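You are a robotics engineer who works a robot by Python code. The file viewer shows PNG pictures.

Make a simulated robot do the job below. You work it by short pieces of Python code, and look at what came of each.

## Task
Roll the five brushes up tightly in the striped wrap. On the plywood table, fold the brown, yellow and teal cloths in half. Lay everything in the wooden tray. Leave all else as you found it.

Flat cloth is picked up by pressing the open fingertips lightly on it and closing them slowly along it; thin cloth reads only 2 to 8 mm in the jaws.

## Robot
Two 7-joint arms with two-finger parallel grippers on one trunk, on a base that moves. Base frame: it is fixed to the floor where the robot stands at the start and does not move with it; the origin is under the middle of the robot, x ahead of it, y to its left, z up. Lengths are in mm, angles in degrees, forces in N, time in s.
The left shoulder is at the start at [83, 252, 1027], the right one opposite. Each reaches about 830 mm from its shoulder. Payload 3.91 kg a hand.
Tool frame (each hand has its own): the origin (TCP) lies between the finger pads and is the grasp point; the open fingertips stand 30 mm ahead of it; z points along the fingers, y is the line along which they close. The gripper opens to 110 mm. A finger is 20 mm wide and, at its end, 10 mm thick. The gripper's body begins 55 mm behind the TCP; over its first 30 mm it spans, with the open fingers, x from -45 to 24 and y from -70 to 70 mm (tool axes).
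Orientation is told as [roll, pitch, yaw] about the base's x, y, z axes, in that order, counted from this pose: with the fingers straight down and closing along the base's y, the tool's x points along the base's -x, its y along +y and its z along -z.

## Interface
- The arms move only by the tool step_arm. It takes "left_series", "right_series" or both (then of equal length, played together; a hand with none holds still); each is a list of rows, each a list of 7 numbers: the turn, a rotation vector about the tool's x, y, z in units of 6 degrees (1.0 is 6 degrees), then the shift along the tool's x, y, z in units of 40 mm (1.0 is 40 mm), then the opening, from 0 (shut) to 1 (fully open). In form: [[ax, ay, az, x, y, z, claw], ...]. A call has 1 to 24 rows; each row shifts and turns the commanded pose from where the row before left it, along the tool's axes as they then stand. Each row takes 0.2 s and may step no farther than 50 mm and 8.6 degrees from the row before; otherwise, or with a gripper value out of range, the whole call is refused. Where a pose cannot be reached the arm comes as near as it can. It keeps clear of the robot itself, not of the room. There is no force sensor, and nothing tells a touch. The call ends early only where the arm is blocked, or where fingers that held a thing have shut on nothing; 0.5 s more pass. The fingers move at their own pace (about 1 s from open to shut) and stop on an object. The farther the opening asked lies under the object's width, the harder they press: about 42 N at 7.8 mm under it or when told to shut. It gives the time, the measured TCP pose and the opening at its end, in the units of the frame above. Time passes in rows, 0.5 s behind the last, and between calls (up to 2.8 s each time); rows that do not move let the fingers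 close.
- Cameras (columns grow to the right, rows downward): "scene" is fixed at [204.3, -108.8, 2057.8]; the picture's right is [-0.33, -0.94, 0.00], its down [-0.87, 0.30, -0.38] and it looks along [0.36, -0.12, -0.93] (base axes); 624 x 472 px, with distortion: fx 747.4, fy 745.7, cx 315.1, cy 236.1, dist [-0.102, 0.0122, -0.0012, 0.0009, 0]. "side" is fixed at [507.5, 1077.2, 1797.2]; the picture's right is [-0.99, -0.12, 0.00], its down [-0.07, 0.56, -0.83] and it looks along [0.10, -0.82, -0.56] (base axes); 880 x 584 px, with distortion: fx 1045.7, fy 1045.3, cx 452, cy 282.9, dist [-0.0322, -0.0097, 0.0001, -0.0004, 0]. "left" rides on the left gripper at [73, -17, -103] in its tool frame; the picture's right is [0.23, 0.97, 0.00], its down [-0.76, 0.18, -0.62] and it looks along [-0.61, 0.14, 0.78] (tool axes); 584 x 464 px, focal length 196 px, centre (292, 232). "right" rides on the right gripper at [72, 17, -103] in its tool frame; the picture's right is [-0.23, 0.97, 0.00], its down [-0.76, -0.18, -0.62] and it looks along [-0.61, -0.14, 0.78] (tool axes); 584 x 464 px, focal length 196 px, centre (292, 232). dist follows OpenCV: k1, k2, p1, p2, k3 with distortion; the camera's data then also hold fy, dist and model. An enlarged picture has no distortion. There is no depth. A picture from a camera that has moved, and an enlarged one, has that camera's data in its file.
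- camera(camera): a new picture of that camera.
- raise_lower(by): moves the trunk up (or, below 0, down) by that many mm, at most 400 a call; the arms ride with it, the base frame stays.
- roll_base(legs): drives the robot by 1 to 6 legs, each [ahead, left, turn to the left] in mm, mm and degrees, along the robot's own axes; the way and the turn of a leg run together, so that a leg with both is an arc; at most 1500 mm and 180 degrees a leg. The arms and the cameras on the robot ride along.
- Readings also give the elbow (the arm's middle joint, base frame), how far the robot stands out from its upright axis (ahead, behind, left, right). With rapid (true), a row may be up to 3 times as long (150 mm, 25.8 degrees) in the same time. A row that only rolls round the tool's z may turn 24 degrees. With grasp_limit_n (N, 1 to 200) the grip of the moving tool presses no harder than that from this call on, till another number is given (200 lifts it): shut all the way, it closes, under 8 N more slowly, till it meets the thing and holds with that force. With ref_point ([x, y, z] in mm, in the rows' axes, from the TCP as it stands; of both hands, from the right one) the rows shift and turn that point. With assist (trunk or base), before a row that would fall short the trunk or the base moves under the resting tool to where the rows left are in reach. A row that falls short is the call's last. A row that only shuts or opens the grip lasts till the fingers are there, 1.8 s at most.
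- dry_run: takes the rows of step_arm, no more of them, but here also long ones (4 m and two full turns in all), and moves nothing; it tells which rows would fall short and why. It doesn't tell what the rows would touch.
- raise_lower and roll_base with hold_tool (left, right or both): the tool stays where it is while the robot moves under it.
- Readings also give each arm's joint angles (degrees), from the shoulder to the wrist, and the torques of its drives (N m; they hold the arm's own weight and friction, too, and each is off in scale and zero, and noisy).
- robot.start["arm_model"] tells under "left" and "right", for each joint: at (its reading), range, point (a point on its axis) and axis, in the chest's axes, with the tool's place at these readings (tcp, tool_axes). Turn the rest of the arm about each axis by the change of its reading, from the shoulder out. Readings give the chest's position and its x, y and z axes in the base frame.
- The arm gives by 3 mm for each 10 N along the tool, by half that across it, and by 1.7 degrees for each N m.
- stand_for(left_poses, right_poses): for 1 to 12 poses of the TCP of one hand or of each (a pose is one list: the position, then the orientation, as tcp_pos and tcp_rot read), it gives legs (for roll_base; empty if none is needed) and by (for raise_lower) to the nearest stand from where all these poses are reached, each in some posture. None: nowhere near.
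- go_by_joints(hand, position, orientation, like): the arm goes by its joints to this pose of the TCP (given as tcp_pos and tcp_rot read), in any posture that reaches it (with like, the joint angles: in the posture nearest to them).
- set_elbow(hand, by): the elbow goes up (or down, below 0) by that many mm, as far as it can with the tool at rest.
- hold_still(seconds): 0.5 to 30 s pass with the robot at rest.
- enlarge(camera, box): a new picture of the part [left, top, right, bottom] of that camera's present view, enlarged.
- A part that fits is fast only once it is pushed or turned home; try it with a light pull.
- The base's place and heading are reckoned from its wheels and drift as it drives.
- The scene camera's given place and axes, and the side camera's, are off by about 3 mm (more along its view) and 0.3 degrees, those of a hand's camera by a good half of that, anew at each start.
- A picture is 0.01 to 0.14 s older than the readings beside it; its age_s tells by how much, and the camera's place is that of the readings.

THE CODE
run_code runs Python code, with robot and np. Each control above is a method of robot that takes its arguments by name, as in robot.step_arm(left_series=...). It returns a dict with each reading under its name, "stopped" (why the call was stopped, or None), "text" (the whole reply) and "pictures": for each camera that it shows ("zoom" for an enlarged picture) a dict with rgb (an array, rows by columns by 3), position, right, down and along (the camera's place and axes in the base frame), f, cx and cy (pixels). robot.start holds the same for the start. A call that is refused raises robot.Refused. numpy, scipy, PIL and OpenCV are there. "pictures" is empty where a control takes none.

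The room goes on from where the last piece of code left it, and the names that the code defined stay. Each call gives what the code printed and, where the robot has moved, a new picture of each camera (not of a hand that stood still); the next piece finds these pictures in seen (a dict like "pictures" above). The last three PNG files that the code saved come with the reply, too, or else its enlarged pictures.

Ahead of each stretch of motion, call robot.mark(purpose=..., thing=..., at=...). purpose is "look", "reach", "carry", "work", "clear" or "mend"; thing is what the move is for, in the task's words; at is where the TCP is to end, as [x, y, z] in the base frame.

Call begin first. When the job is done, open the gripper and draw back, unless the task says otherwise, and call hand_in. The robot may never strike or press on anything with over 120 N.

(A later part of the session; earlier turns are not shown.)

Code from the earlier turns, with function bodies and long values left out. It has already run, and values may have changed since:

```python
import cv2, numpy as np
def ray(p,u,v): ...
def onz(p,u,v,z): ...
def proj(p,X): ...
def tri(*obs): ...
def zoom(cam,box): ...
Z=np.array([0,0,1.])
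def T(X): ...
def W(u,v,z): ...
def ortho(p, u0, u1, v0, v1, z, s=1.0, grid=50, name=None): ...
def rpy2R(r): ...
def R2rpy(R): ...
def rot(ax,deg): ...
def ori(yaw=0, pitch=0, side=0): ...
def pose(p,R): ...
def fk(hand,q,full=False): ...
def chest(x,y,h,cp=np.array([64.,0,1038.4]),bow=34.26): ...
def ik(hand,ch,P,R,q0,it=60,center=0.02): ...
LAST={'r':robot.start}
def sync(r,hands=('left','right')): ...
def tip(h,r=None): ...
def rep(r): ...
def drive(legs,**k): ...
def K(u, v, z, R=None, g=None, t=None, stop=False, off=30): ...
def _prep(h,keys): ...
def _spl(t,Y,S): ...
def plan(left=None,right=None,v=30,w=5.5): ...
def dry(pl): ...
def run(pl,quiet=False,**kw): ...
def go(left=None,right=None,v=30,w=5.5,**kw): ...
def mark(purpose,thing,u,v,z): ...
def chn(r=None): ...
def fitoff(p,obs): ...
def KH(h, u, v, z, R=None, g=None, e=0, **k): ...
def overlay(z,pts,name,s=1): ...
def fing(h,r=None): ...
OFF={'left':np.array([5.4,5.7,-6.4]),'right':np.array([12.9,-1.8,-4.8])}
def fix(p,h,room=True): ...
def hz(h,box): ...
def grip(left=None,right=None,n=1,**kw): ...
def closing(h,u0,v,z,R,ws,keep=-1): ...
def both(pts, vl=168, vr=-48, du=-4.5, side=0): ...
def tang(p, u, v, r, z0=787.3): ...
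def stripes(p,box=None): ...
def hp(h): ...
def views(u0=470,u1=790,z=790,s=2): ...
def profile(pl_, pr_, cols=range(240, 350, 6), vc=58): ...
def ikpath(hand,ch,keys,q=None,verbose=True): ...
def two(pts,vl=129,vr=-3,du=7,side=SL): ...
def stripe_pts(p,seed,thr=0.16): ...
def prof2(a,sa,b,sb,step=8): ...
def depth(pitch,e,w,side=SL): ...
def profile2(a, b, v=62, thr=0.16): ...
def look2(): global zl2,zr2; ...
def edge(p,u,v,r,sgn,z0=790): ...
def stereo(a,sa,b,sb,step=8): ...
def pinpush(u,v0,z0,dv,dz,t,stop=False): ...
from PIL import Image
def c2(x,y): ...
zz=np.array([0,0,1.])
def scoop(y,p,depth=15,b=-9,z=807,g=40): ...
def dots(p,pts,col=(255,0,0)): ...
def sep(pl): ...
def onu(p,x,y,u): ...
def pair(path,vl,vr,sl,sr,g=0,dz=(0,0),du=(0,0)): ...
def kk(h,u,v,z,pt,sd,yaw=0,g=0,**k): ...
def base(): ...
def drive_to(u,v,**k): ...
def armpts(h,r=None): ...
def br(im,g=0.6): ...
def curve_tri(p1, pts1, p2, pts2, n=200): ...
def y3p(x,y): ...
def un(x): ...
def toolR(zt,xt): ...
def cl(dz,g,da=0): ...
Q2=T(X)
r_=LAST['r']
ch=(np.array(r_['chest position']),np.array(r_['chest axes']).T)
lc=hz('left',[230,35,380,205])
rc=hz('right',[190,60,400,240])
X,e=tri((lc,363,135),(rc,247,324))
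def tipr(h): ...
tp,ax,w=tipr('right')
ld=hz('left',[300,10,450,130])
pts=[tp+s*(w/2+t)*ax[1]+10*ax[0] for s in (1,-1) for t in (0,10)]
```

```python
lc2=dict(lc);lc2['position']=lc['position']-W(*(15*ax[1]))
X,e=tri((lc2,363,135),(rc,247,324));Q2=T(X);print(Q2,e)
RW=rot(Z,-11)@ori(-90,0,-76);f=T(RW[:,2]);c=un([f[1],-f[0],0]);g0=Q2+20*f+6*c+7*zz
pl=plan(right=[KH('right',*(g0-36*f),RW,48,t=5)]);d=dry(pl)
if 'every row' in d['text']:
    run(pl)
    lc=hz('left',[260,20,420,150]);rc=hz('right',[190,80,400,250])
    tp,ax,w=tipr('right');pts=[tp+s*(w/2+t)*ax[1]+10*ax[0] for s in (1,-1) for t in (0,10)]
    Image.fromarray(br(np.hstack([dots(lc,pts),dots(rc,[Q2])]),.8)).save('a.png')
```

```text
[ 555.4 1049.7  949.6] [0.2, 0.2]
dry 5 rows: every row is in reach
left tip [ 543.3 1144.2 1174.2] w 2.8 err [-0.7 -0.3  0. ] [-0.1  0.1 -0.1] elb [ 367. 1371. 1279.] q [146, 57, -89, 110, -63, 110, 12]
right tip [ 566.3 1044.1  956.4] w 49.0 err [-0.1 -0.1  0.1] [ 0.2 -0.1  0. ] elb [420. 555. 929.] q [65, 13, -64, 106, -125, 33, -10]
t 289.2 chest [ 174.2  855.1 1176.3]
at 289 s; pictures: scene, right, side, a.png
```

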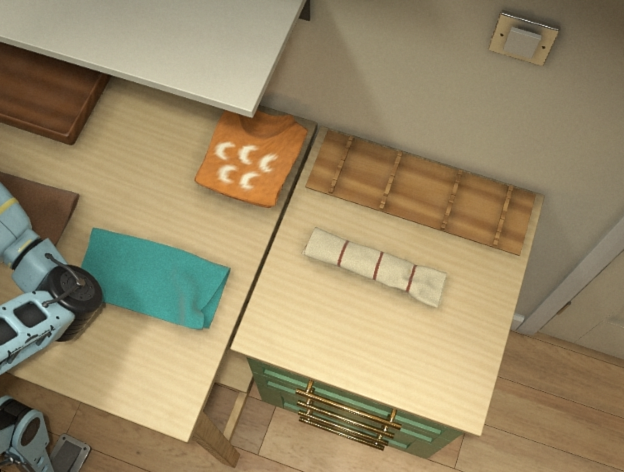

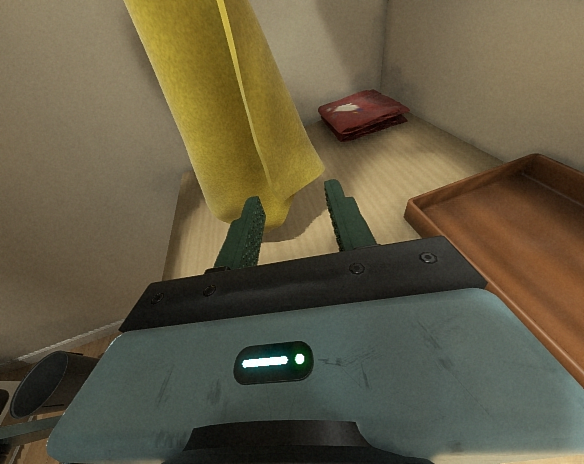

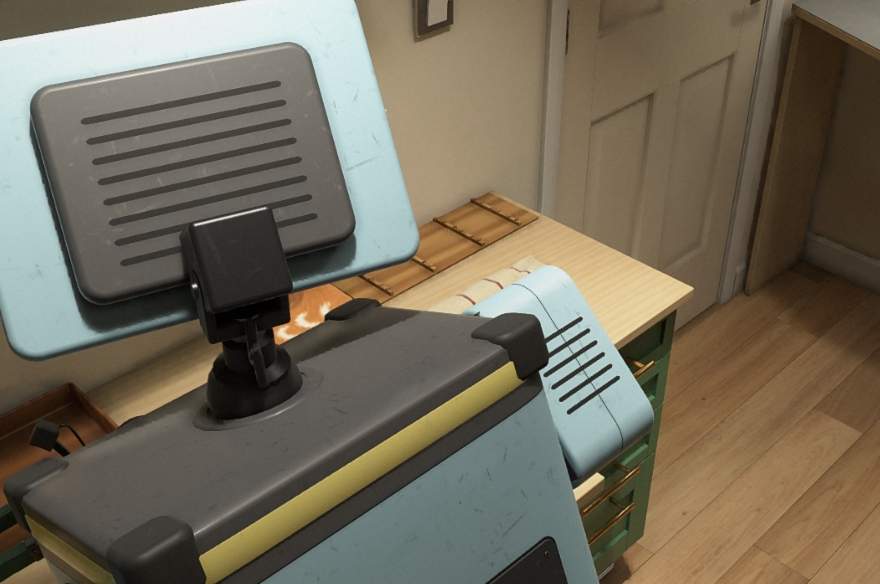

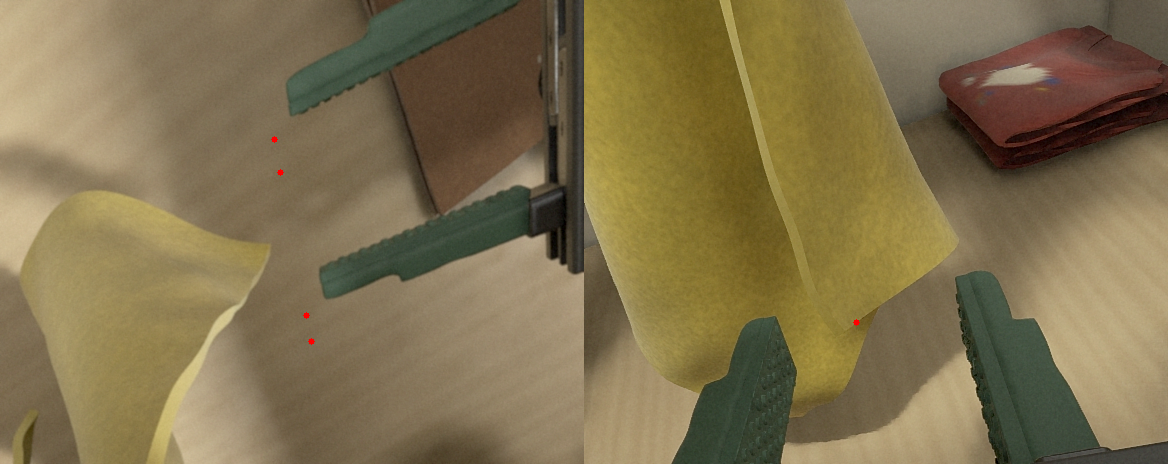

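```python
g1=g0-2*c-1*f-2*zz
go(right=[KH('right',*(g1-14*f),RW,48,t=1),KH('right',*g1,RW,46,t=2,stop=True),KH('right',*(g1+1*f),RW,32,t=1),KH('right',*(g1+2*f),RW,19,t=1),KH('right',*(g1+2*f),RW,8,t=1),KH('right',*(g1+2*f),RW,0,t=1),KH('right',*(g1+2*f),RW,0,t=2)],grasp_limit_n=25)
lc=hz('left',[260,20,420,150]);rc=hz('right',[190,80,400,250])
Image.fromarray(br(np.hstack([lc['rgb'],rc['rgb']]),.8)).save('a.png')
```

```text
left tip [ 543.2 1144.2 1174.1] w 2.8 err [-0.8 -0.2 -0.1] [-0.1  0.1 -0.1] elb [ 367. 1371. 1279.] q [146, 57, -89, 110, -63, 110, 12]
right tip [ 570.9 1079.5  945.2] w 3.2 err [-0.3 -0.2 -0.1] [ 0.2 -0.2  0.1] elb [423. 590. 927.] q [65, 7, -66, 99, -126, 32, -11]
t 292.7 chest [ 174.2  855.1 1176.2]
at 293 s; pictures: scene, right, side, a.png
```

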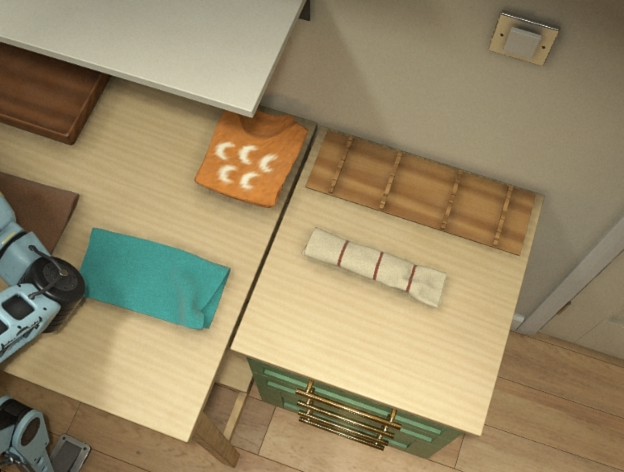

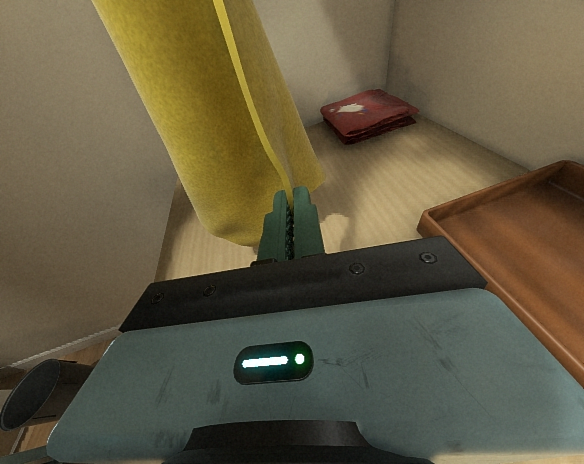

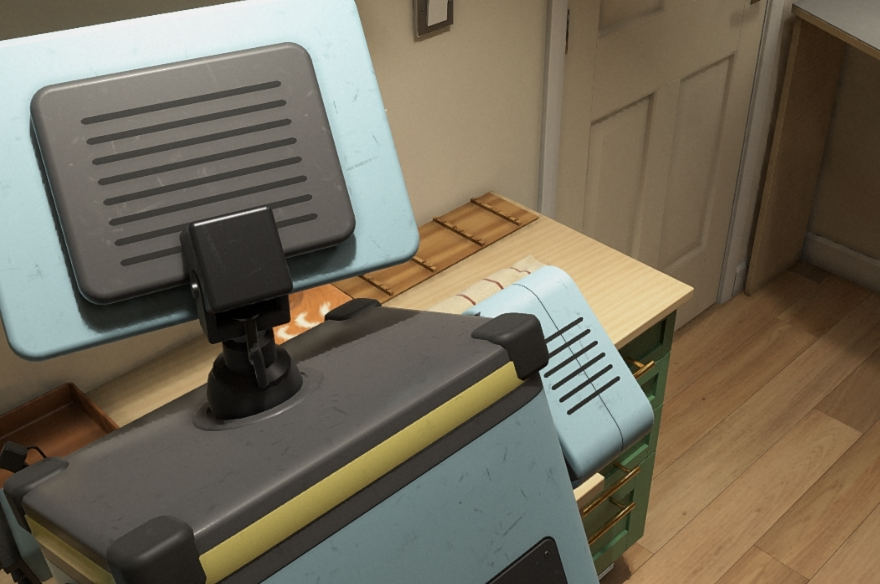

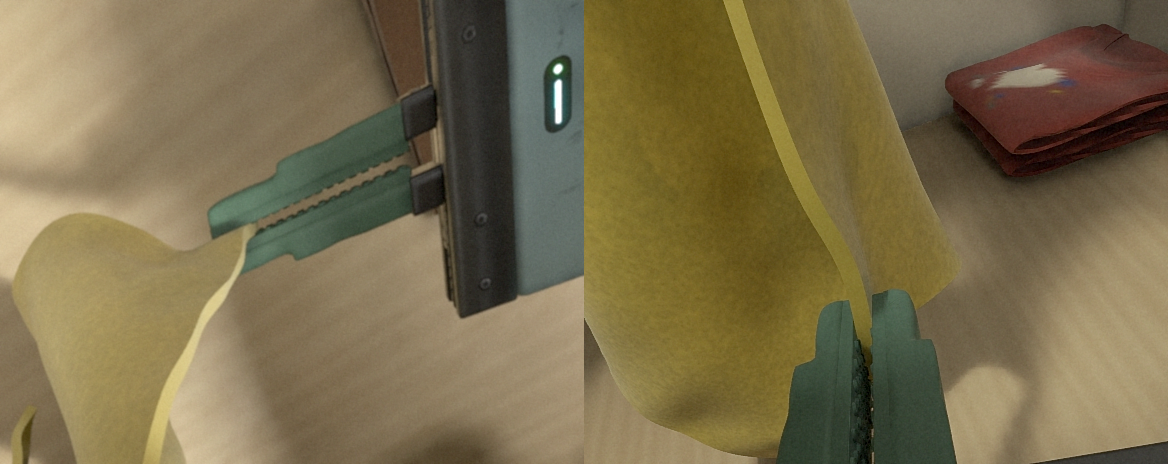

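```python
r_=LAST['r'];ch=(np.array(r_['chest position']),np.array(r_['chest axes']).T)
for sd,pt in ((10,38),(22,35),(30,32)):
    print(sd,pt)
    ks=[KH('right',545,1010,985,ori(-90,0,-58),0),KH('right',510,972,1095,ori(-90,0,-sd),0),kk('right',580,972,980,5,sd),kk('right',675,972,878,12,sd),kk('right',600,972,885,22,sd),kk('right',535,972,805,pt,sd)]
    ikpath('right',ch,ks)
ks=[KH('left',510,1205,1095,ori(90,0,22),0),kk('left',580,1205,980,5,20),kk('left',675,1205,878,12,20),kk('left',600,1205,885,22,18),kk('left',535,1205,805,40,15)]
_=ikpath('left',ch,ks)
```

```text
10 38
r [ 553. 1021.  981.] [  87.   16.  -72.  106. -105.   48.   -9.] 0 0 [ 489.  541. 1027.]
r [ 518.  983. 1091.] [132.  -1. -85.  91. -72.  84.   3.] 0 0 [ 506.  638. 1277.]
r [588. 983. 976.] [120.  -1. -94.  86. -88.  77.  -3.] 0 0 [ 522.  640. 1205.]
r [683. 983. 874.] [ 107.   -5.  -96.   67. -102.   69.  -16.] 0 0 [ 519.  663. 1129.]
r [608. 983. 881.] [ 111.   -2. -102.   93. -117.   71.    9.] 0 0 [ 523.  642. 1145.]
r [543. 983. 801.] [ 103.   -9. -117.  102. -146.   79.   35.] 0 0 [ 509.  680. 1096.]
22 35
r [ 553. 1021.  981.] [  87.   16.  -72.  106. -105.   48.   -9.] 0 0 [ 489.  541. 1027.]
r [ 518.  983. 1091.] [126.   6. -80. 100. -78.  77.   6.] 0 0 [ 518.  596. 1242.]
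r [588. 983. 976.] [115.   7. -90.  94. -93.  68.  -3.] 0 0 [ 526.  595. 1175.]
r [683. 983. 874.] [ 104.    3.  -93.   74. -103.   60.  -18.] 0 0 [ 521.  618. 1109.]
r [608. 983. 881.] [ 105.    6.  -98.   99. -124.   62.    7.] 0 0 [ 522.  595. 1117.]
r [543. 983. 801.] [  97.    2. -112.  107. -156.   69.   29.] 0 0 [ 509.  619. 1064.]
30 32
r [ 553. 1021.  981.] [  87.   16.  -72.  106. -105.   48.   -9.] 0 0 [ 489.  541. 1027.]
r [ 518.  983. 1091.] [121.  10. -77. 105. -83.  72.   7.] 0 0 [ 522.  571. 1215.]
r [588. 983. 976.] [110.  11. -87.  98. -96.  63.  -4.] 0 0 [ 524.  568. 1151.]
r [683. 983. 874.] [ 100.    7.  -90.   78. -103.   53.  -22.] 0 0 [ 517.  593. 1091.]
r [608. 983. 881.] [ 100.   11.  -95.  102. -128.   57.    3.] 0 0 [ 515.  566. 1088.]
r [543. 983. 801.] [  86.   11. -102.  109. -160.   63.   16.] 0 0 [ 485.  571. 1009.]
l [ 509. 1224. 1089.] [118.  85. -72. 115. -61.  98. -53.] 0 0 [ 251. 1436. 1182.]
l [ 579. 1224.  974.] [103.  80. -76. 110. -76.  80. -61.] 0 0 [ 282. 1429. 1159.]
l [ 674. 1224.  872.] [ 92.  67. -77.  92. -84.  65. -71.] 0 0 [ 342. 1401. 1115.]
l [ 599. 1224.  879.] [ 81.  83. -73. 116. -96.  51. -62.] 0 0 [ 255. 1434. 1140.]
l [ 534. 1224.  799.] [ 125.   92. -145.  127. -161.   22.  -17.] 2 1 [ 205. 1440. 1145.]
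at 293 s; pictures: none, as the robot has not moved
```

```python
L=[KH('left',538,1150,1172,ori(120,0,5),0),KH('left',522,1185,1135,ori(102,0,12),0),KH('left',505,1203,1098,ori(90,0,18),0)]
Rr=[KH('right',552,1022,978,rot(Z,-7)@ori(-90,0,-60),0),KH('right',528,982,1025,rot(Z,-3)@ori(-90,0,-36),0),KH('right',505,972,1096,ori(-90,0,-10),0)]
pl=plan(left=L,right=Rr,v=24,w=6);d=dry(pl);print(sep(pl))
if 'every row' in d['text']:
    mark('work','yellow cloth',505,1088,1097);run(pl);print(LAST['r']['stands out'])
    lc=hz('left',[200,0,420,250]);rc=hz('right',[170,0,390,250])
    Image.fromarray(br(np.hstack([lc['rgb'],rc['rgb']]),.8)).save('a.png')
```

```text
dry 12 rows: every row is in reach
[236, 233, 233, 232, 231, 231, 231, 228, 227, 228, 230, 231]
left tip [ 503.3 1222.4 1092. ] w 2.8 err [-0.8  0.  -0.2] [-0.3 -0.   0.1] elb [ 253. 1435. 1190.] q [131, 84, -84, 117, -62, 99, -50]
right tip [ 512.9  983.1 1091.5] w 3.2 err [-0.2  0.2 -0.2] [ 0.1 -0.2  0.1] elb [ 521.  655. 1201.] q [118, -4, -70, 92, -87, 100, 7]
t 299.9 chest [ 174.2  855.2 1176. ]
[450.0, 280.0, 650.0, 310.0]
at 301 s; pictures: scene, right, left, side, a.png
```

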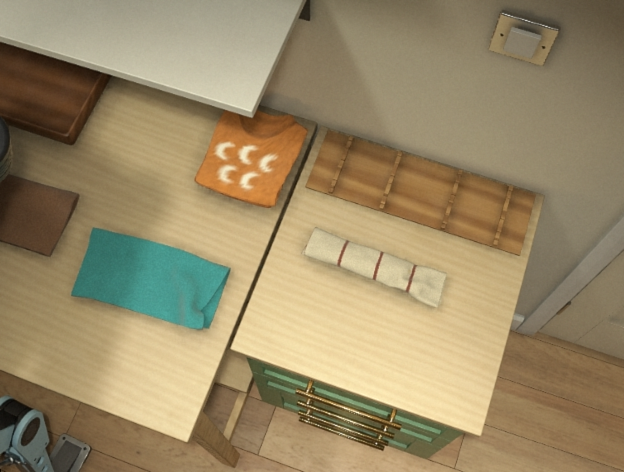

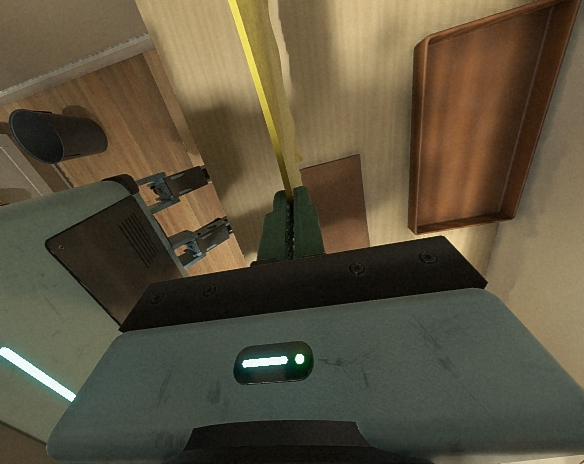

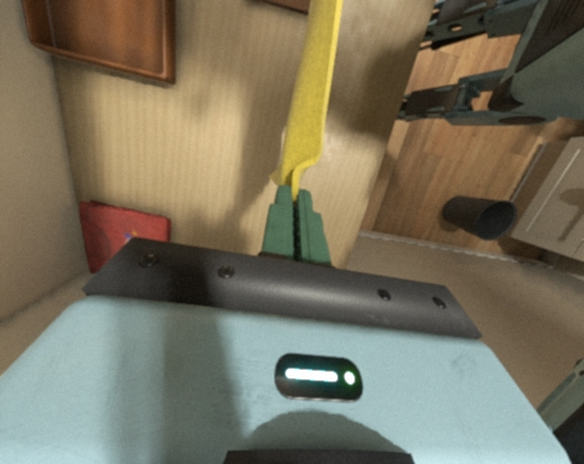

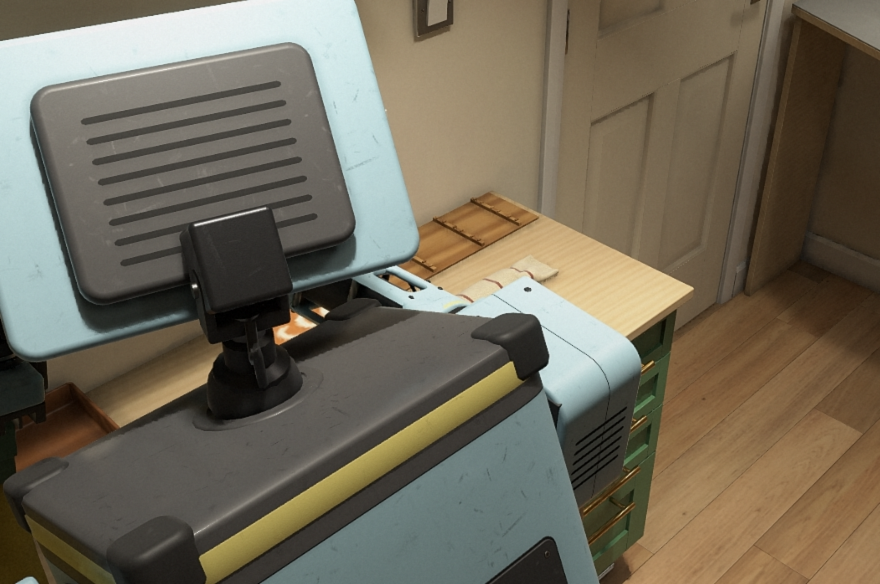

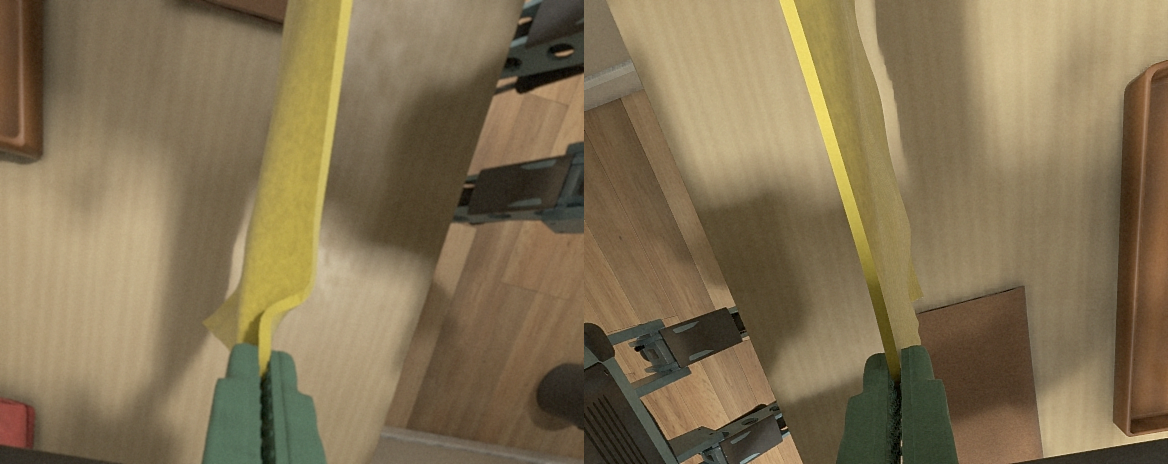

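```python
pl=plan(**pair([(488,1066,0),(498,1043,0),(548,1025,2),(602,985,6),(652,925,11),(688,878,13)],1203,972,20,10,du=(0,-4)),v=20)
d=dry(pl)
if 'every row' in d['text']:
    mark('work','yellow cloth',688,1088,878);run(pl);print(LAST['r']['stands out'])
    lz=hz('left',[200,0,480,280]);rz=hz('right',[110,0,390,280])
    Image.fromarray(br(np.hstack([ortho(lz,460,730,1070,1270,790,2.2),ortho(rz,460,730,910,1110,790,2.2)]),.8)).save('b.png')
```

```text
dry 16 rows: every row is in reach
left tip [ 686.3 1222.7  872.6] w 2.8 err [-0.6  0.2  0.4] [ 0.1  0.1 -0.3] elb [ 359. 1397. 1150.] q [109, 65, -100, 90, -77, 57, -74]
right tip [691.6 982.4 873.6] w 3.0 err [-0.3 -0.4 -0.1] [-0.   0.2  0.2] elb [ 514.  666. 1102.] q [102, -6, -88, 65, -111, 74, -19]
t 305.5 chest [ 174.1  855.2 1176.7]
[590.0, 280.0, 610.0, 310.0]
at 305 s; pictures: scene, right, left, side, b.png
```

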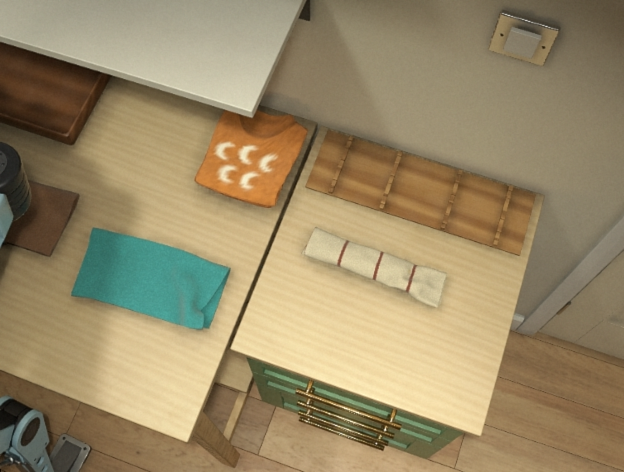

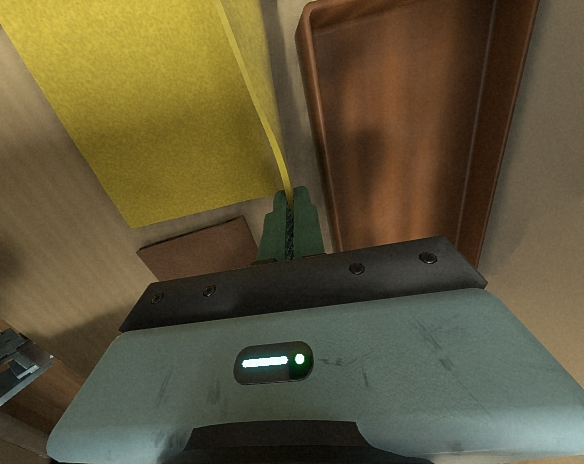

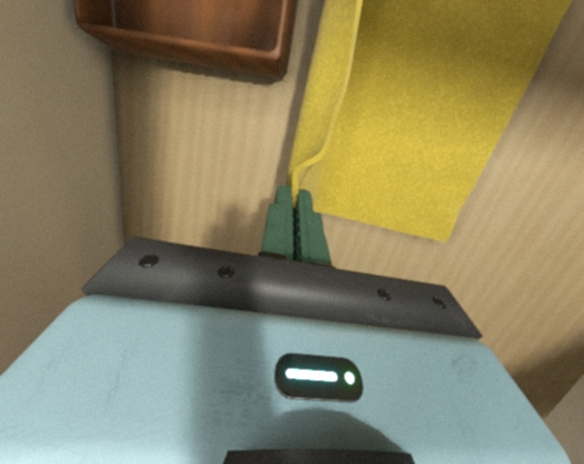

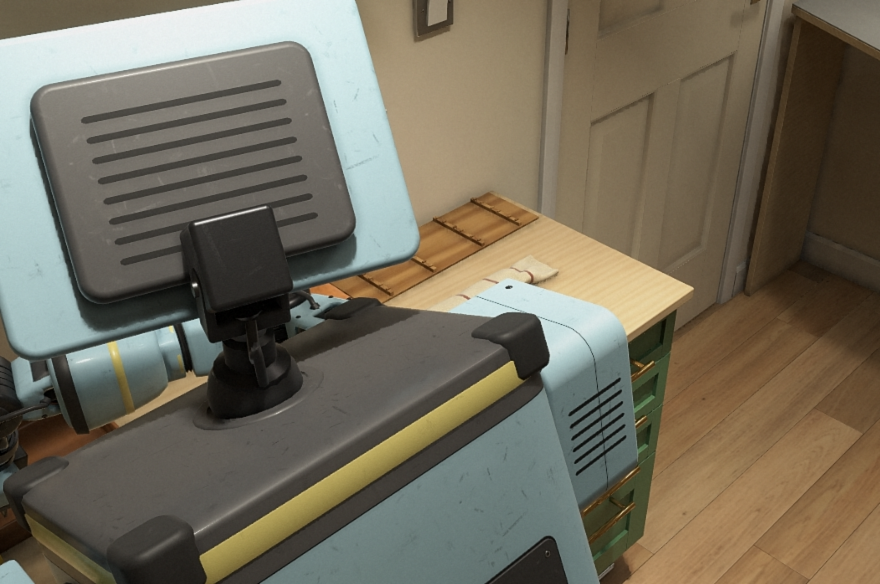

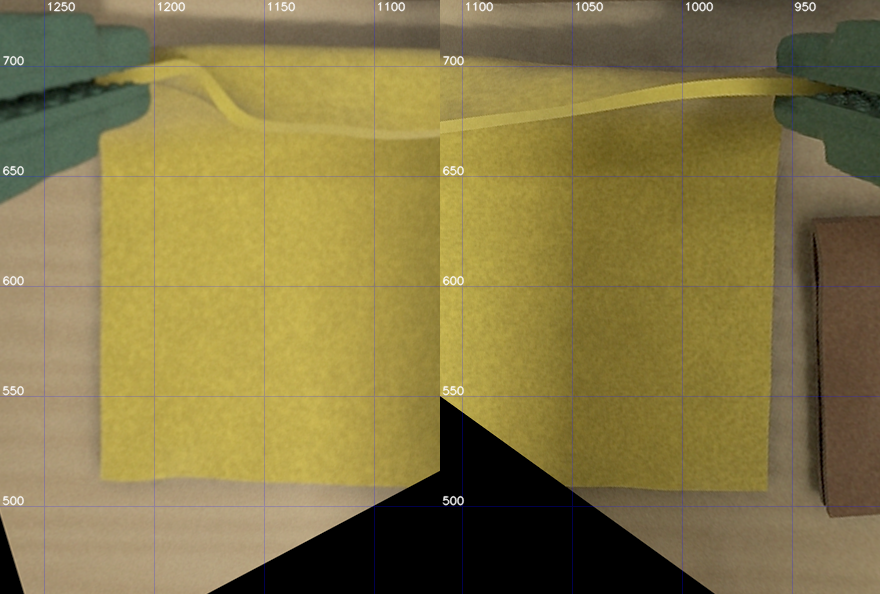

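```python
L=[kk('left',628,1208,890,22,20,-1),kk('left',563,1211,853,33,19,-1),kk('left',526,1212,806,40,18,-1)]
Rr=[kk('right',624,971,890,22,10,-1),kk('right',558,971,853,33,10,-1),kk('right',521,971,805,40,10,-1)]
pl=plan(left=L,right=Rr,v=20);d=dry(pl);print(sep(pl))
if 'every row' in d['text']:
    mark('work','yellow cloth',523,1092,805);run(pl);print(LAST['r']['stands out'])
    lz=hz('left',[180,0,420,250]);rz=hz('right',[170,0,410,250])
    Image.fromarray(br(np.hstack([lz['rgb'],rz['rgb']]),.8)).save('a.png')
    Image.fromarray(br(np.hstack([ortho(lz,460,680,1070,1270,793,2.2),ortho(rz,460,680,910,1110,793,2.2)]),.8)).save('b.png')
```

```text
dry 10 rows: every row is in reach
[232, 235, 237, 238, 239, 240, 240, 241, 241, 241]
left tip [ 523.7 1229.8  799.9] w 2.8 err [-1.2 -1.4 -0.4] [-0.3 -0.  -0.4] elb [ 192. 1441. 1151.] q [101, 94, -122, 126, -156, 14, -24]
right tip [527.4 982.5 799.9] w 3.0 err [-1.6  0.5 -0.9] [ 0.3 -0.2  0.3] elb [ 497.  669. 1045.] q [94, -6, -112, 104, -155, 88, 29]
t 308.0 chest [ 174.8  855.2 1175. ]
[430.0, 280.0, 650.0, 310.0]
at 308 s; pictures: scene, right, left, side, a.png, b.png
```

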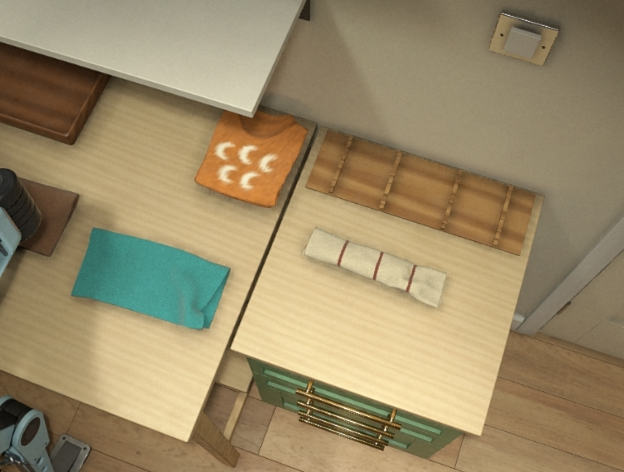

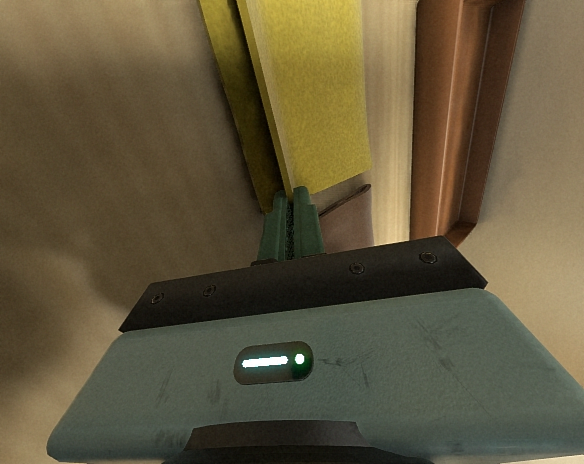

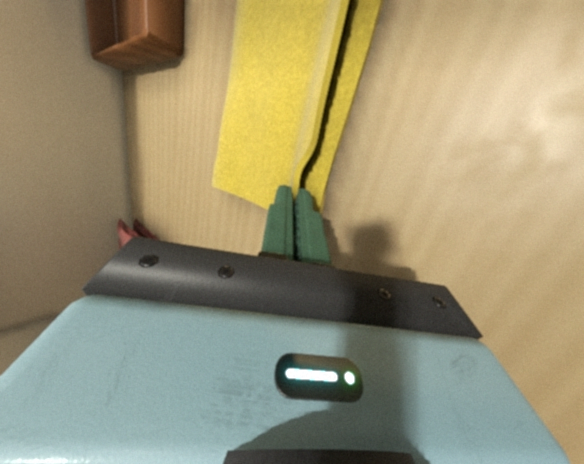

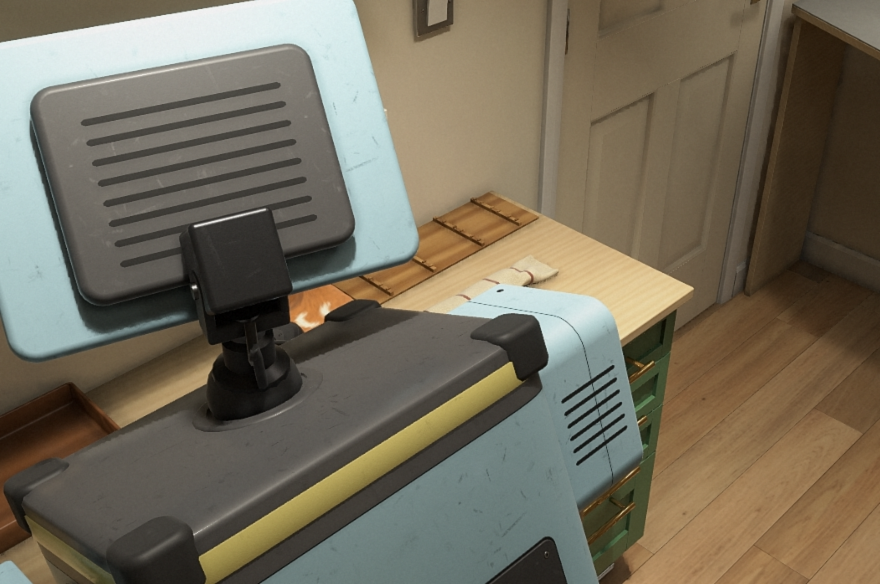

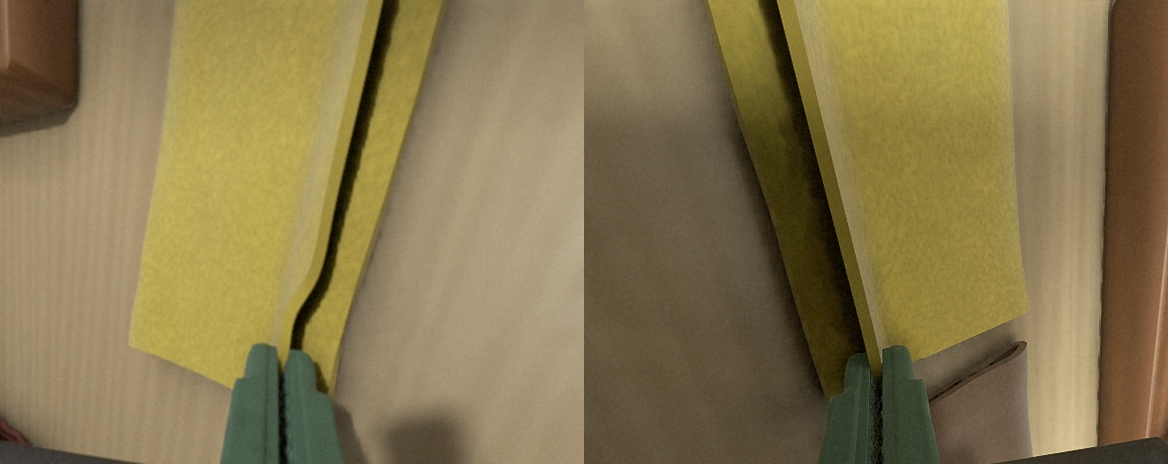

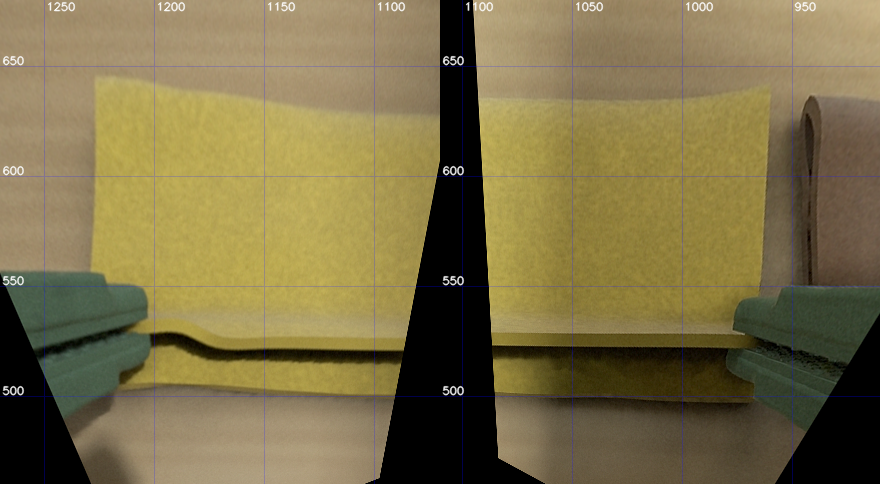

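```python
L=[kk('left',521,1213,804,37,18,-1,0,t=1),kk('left',521,1213,805,37,18,-1,15,t=2,stop=True),kk('left',505,1219,822,31,17,-3,18,t=2),KH('left',510,1215,868,rot(Z,-18)@ori(90,10,3),36)]
Rr=[kk('right',516,970,803,39,10,-1,0,t=1),kk('right',516,970,804,39,10,-1,15,t=2,stop=True),kk('right',500,965,822,32,10,2,18,t=2),KH('right',506,970,868,rot(Z,18)@ori(-90,10,-3),36)]
pl=plan(left=L,right=Rr,v=22);d=dry(pl)
if 'every row' in d['text']:
    mark('clear','yellow cloth',508,1092,868);run(pl)
    lz=hz('left',[130,0,400,220]);rz=hz('right',[190,0,460,220])
    Image.fromarray(br(np.hstack([ortho(lz,460,680,1070,1270,794,2.2),ortho(rz,460,680,910,1110,794,2.2)]),.8)).save('b.png')
    l2=hz('left',[235,100,355,200]);r2=hz('right',[230,100,350,200]);Image.fromarray(br(np.hstack([l2['rgb'],r2['rgb']]),.8)).save('a.png')
```

```text
dry 10 rows: every row is in reach
left tip [ 508.4 1234.8  862.4] w 36.3 err [-0.5  0.2  0.2] [ 0.2  0.1 -0.2] elb [ 238. 1438. 1154.] q [102, 87, -96, 129, -103, 67, -65]
right tip [513.6 981.1 864.2] w 36.1 err [-0.4  0.2  0.5] [0.2 0.1 0.1] elb [ 516.  651. 1096.] q [102, -3, -94, 98, -112, 84, -6]
t 315.6 chest [ 174.8  855.2 1174.9]
at 316 s; pictures: scene, right, left, side, b.png, a.png
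```

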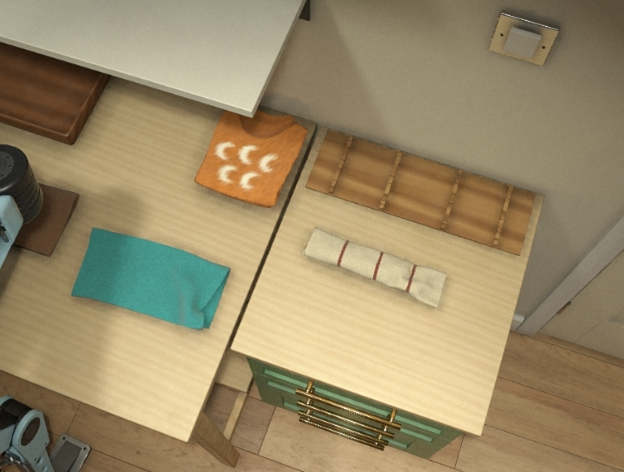

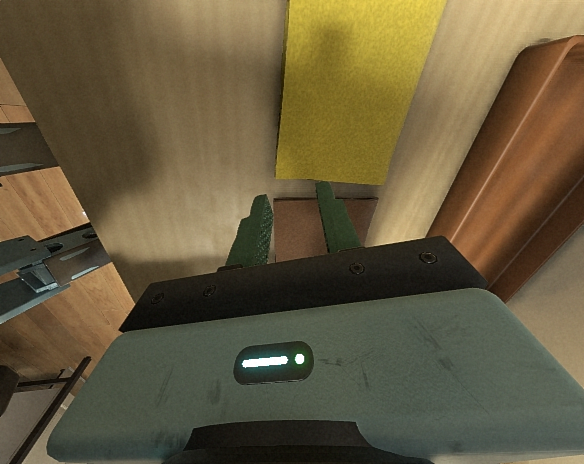

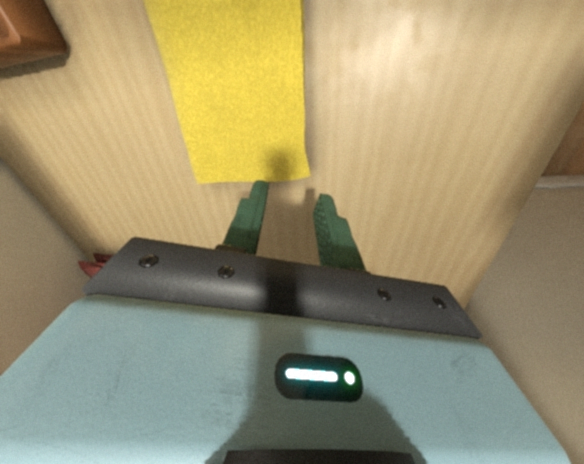

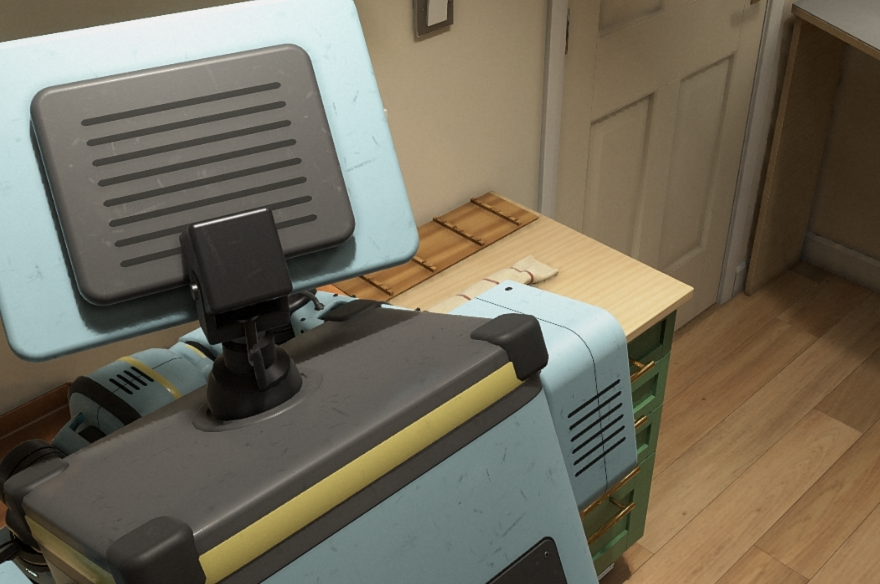

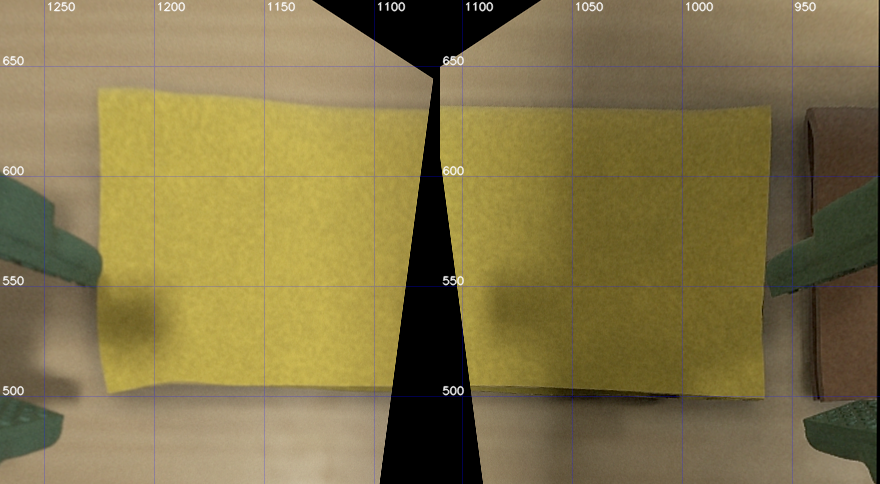

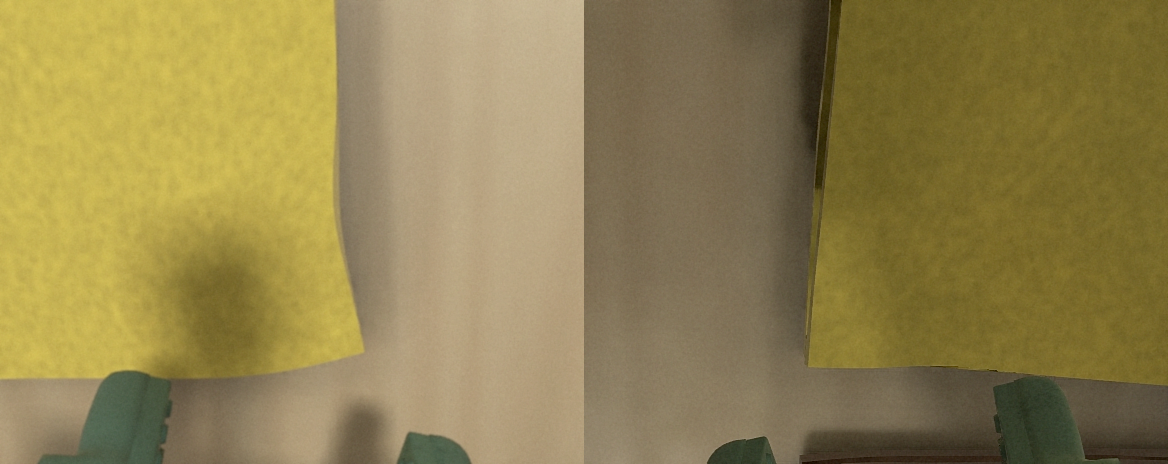

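```python
def pg(h,yaw=20):
    s=1 if h=='left' else -1;a=np.radians(-s*yaw);av=np.array([np.cos(a),np.sin(a),0]);bv=s*np.array([av[1],-av[0],0]);return av,bv,(lambda th:rot(Z,-s*yaw)@ori(90*s,th,0))
def pkey(h,C,z,w=34,th=9,adv=0,yaw=20,lat=6,w0=34,**k):
    av,bv,Rf=pg(h,yaw);return KH(h,*(np.array([C[0],C[1],0.])+(w0/2-2.5+adv)*av+lat*bv+z*zz),Rf(th),w,**k)
CL=T(onz(l2,363,352,794));CR=T(onz(r2,222,366,792));print(CL,CR)
ZP={'left':788.5,'right':791.2}
mark('reach','yellow cloth',515,1092,790)
go(left=[pkey('left',CL,812,adv=-2,t=2),pkey('left',CL,ZP['left'],t=2)],right=[pkey('right',CR,814,adv=-2,t=2),pkey('right',CR,ZP['right'],t=2)])
def tips(name='a.png',box=(235,140,355,235)):
    l=hz('left',list(box));r=hz('right',[584-box[2],box[1],584-box[0],box[3]]);Image.fromarray(br(np.hstack([l['rgb'],r['rgb']]),.8)).save(name);return l,r
l3,r3=tips()
```

```text
[ 501.4 1221.   794. ] [498.9 961.9 792. ]
left tip [ 511.6 1229.9  782.4] w 33.4 err [-0.5  0.  -0.3] [-0.1 -0.2 -0. ] elb [ 274. 1429. 1135.] q [97, 80, -105, 123, -116, 58, -59]
right tip [518.1 983.2 787.7] w 32.9 err [-0.4 -0.1  0.8] [ 0.2 -0.   0.1] elb [ 503.  667. 1062.] q [96, -6, -101, 90, -117, 79, -10]
t 316.7 chest [ 174.5  855.1 1175.2]
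at 317 s; pictures: scene, right, left, side, a.png
```

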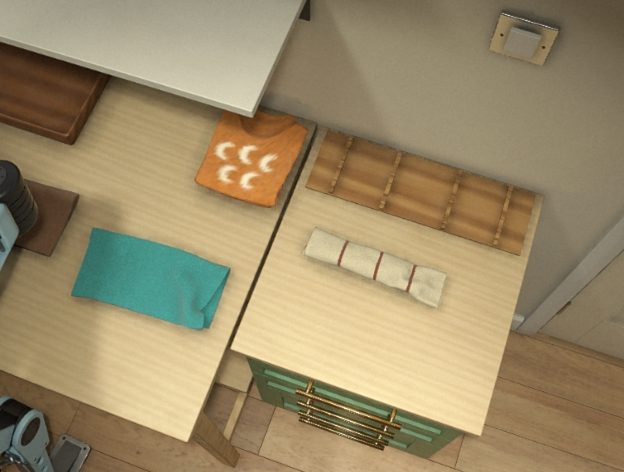

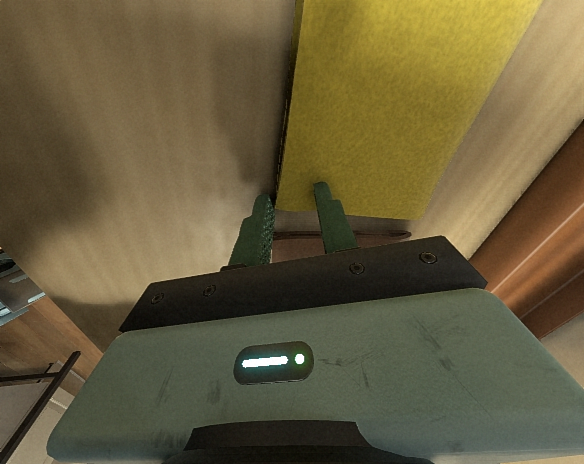

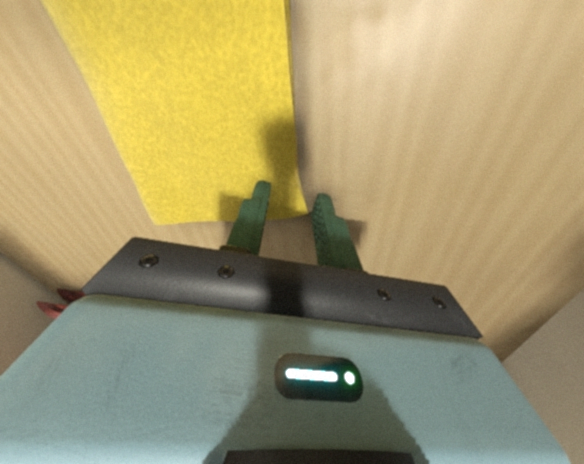

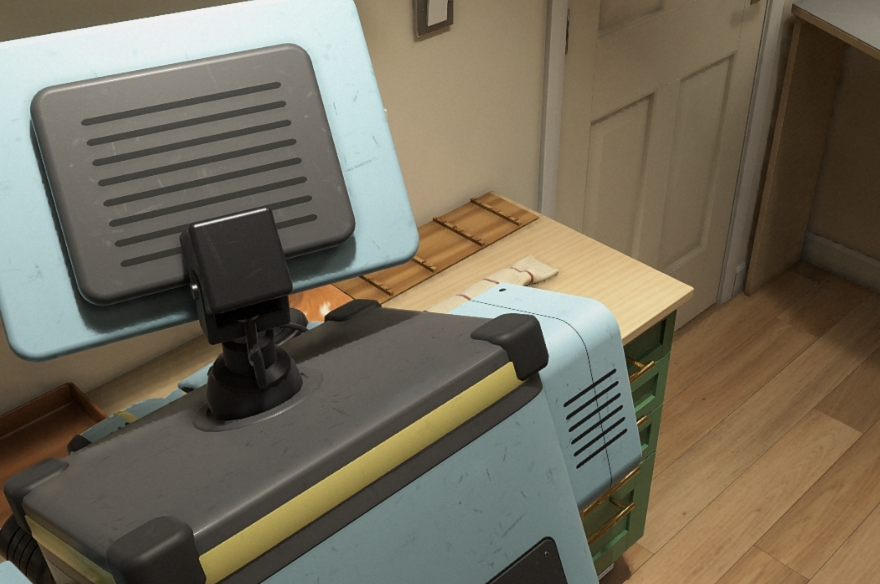

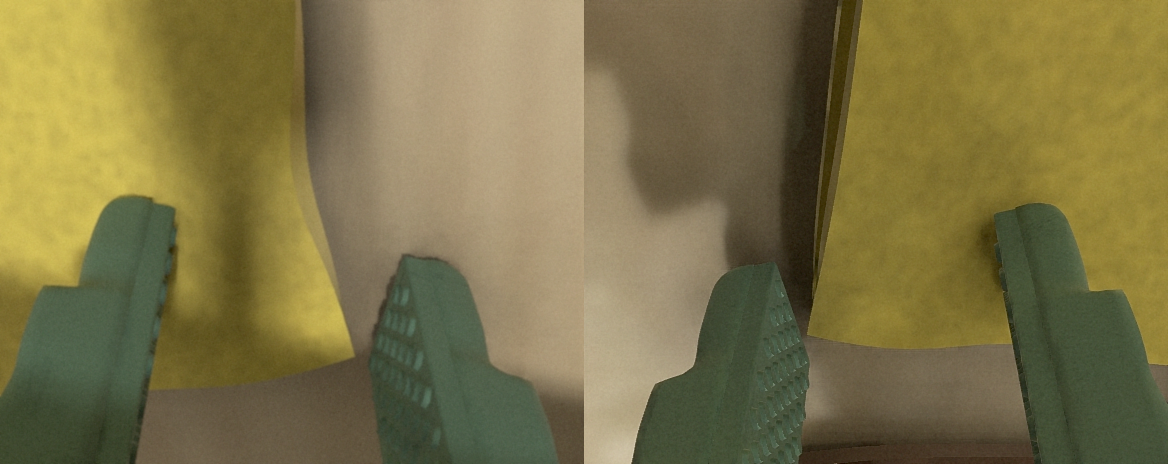

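```python
ZP={'left':785.8,'right':790.2}
def pseq(h,C,steps,**k): return [pkey(h,C,ZP[h]+(w/2+7)*np.sin(np.radians(th))-24*np.sin(np.radians(9))+dz,w,th,adv=(34-max(w,6))/2,t=1,**k) for w,th,dz in steps]
st=[(34,9,0),(30,10,0),(26,12,0),(22,14,0)]
go(left=pseq('left',CL,st),right=pseq('right',CR,st))
l3,r3=tips()
```

```text
left tip [ 514.8 1228.5  783. ] w 22.5 err [-2.6  0.5  2.4] [0.3 0.2 0. ] elb [ 264. 1432. 1136.] q [96, 82, -105, 125, -121, 53, -57]
right tip [522.5 985.7 787. ] w 22.1 err [-1.5  0.4  0.5] [0.1 0.1 0.2] elb [ 504.  666. 1062.] q [96, -6, -103, 92, -122, 78, -6]
t 317.7 chest [ 173.4  855.2 1175. ]
at 318 s; pictures: scene, right, left, side, a.png
```

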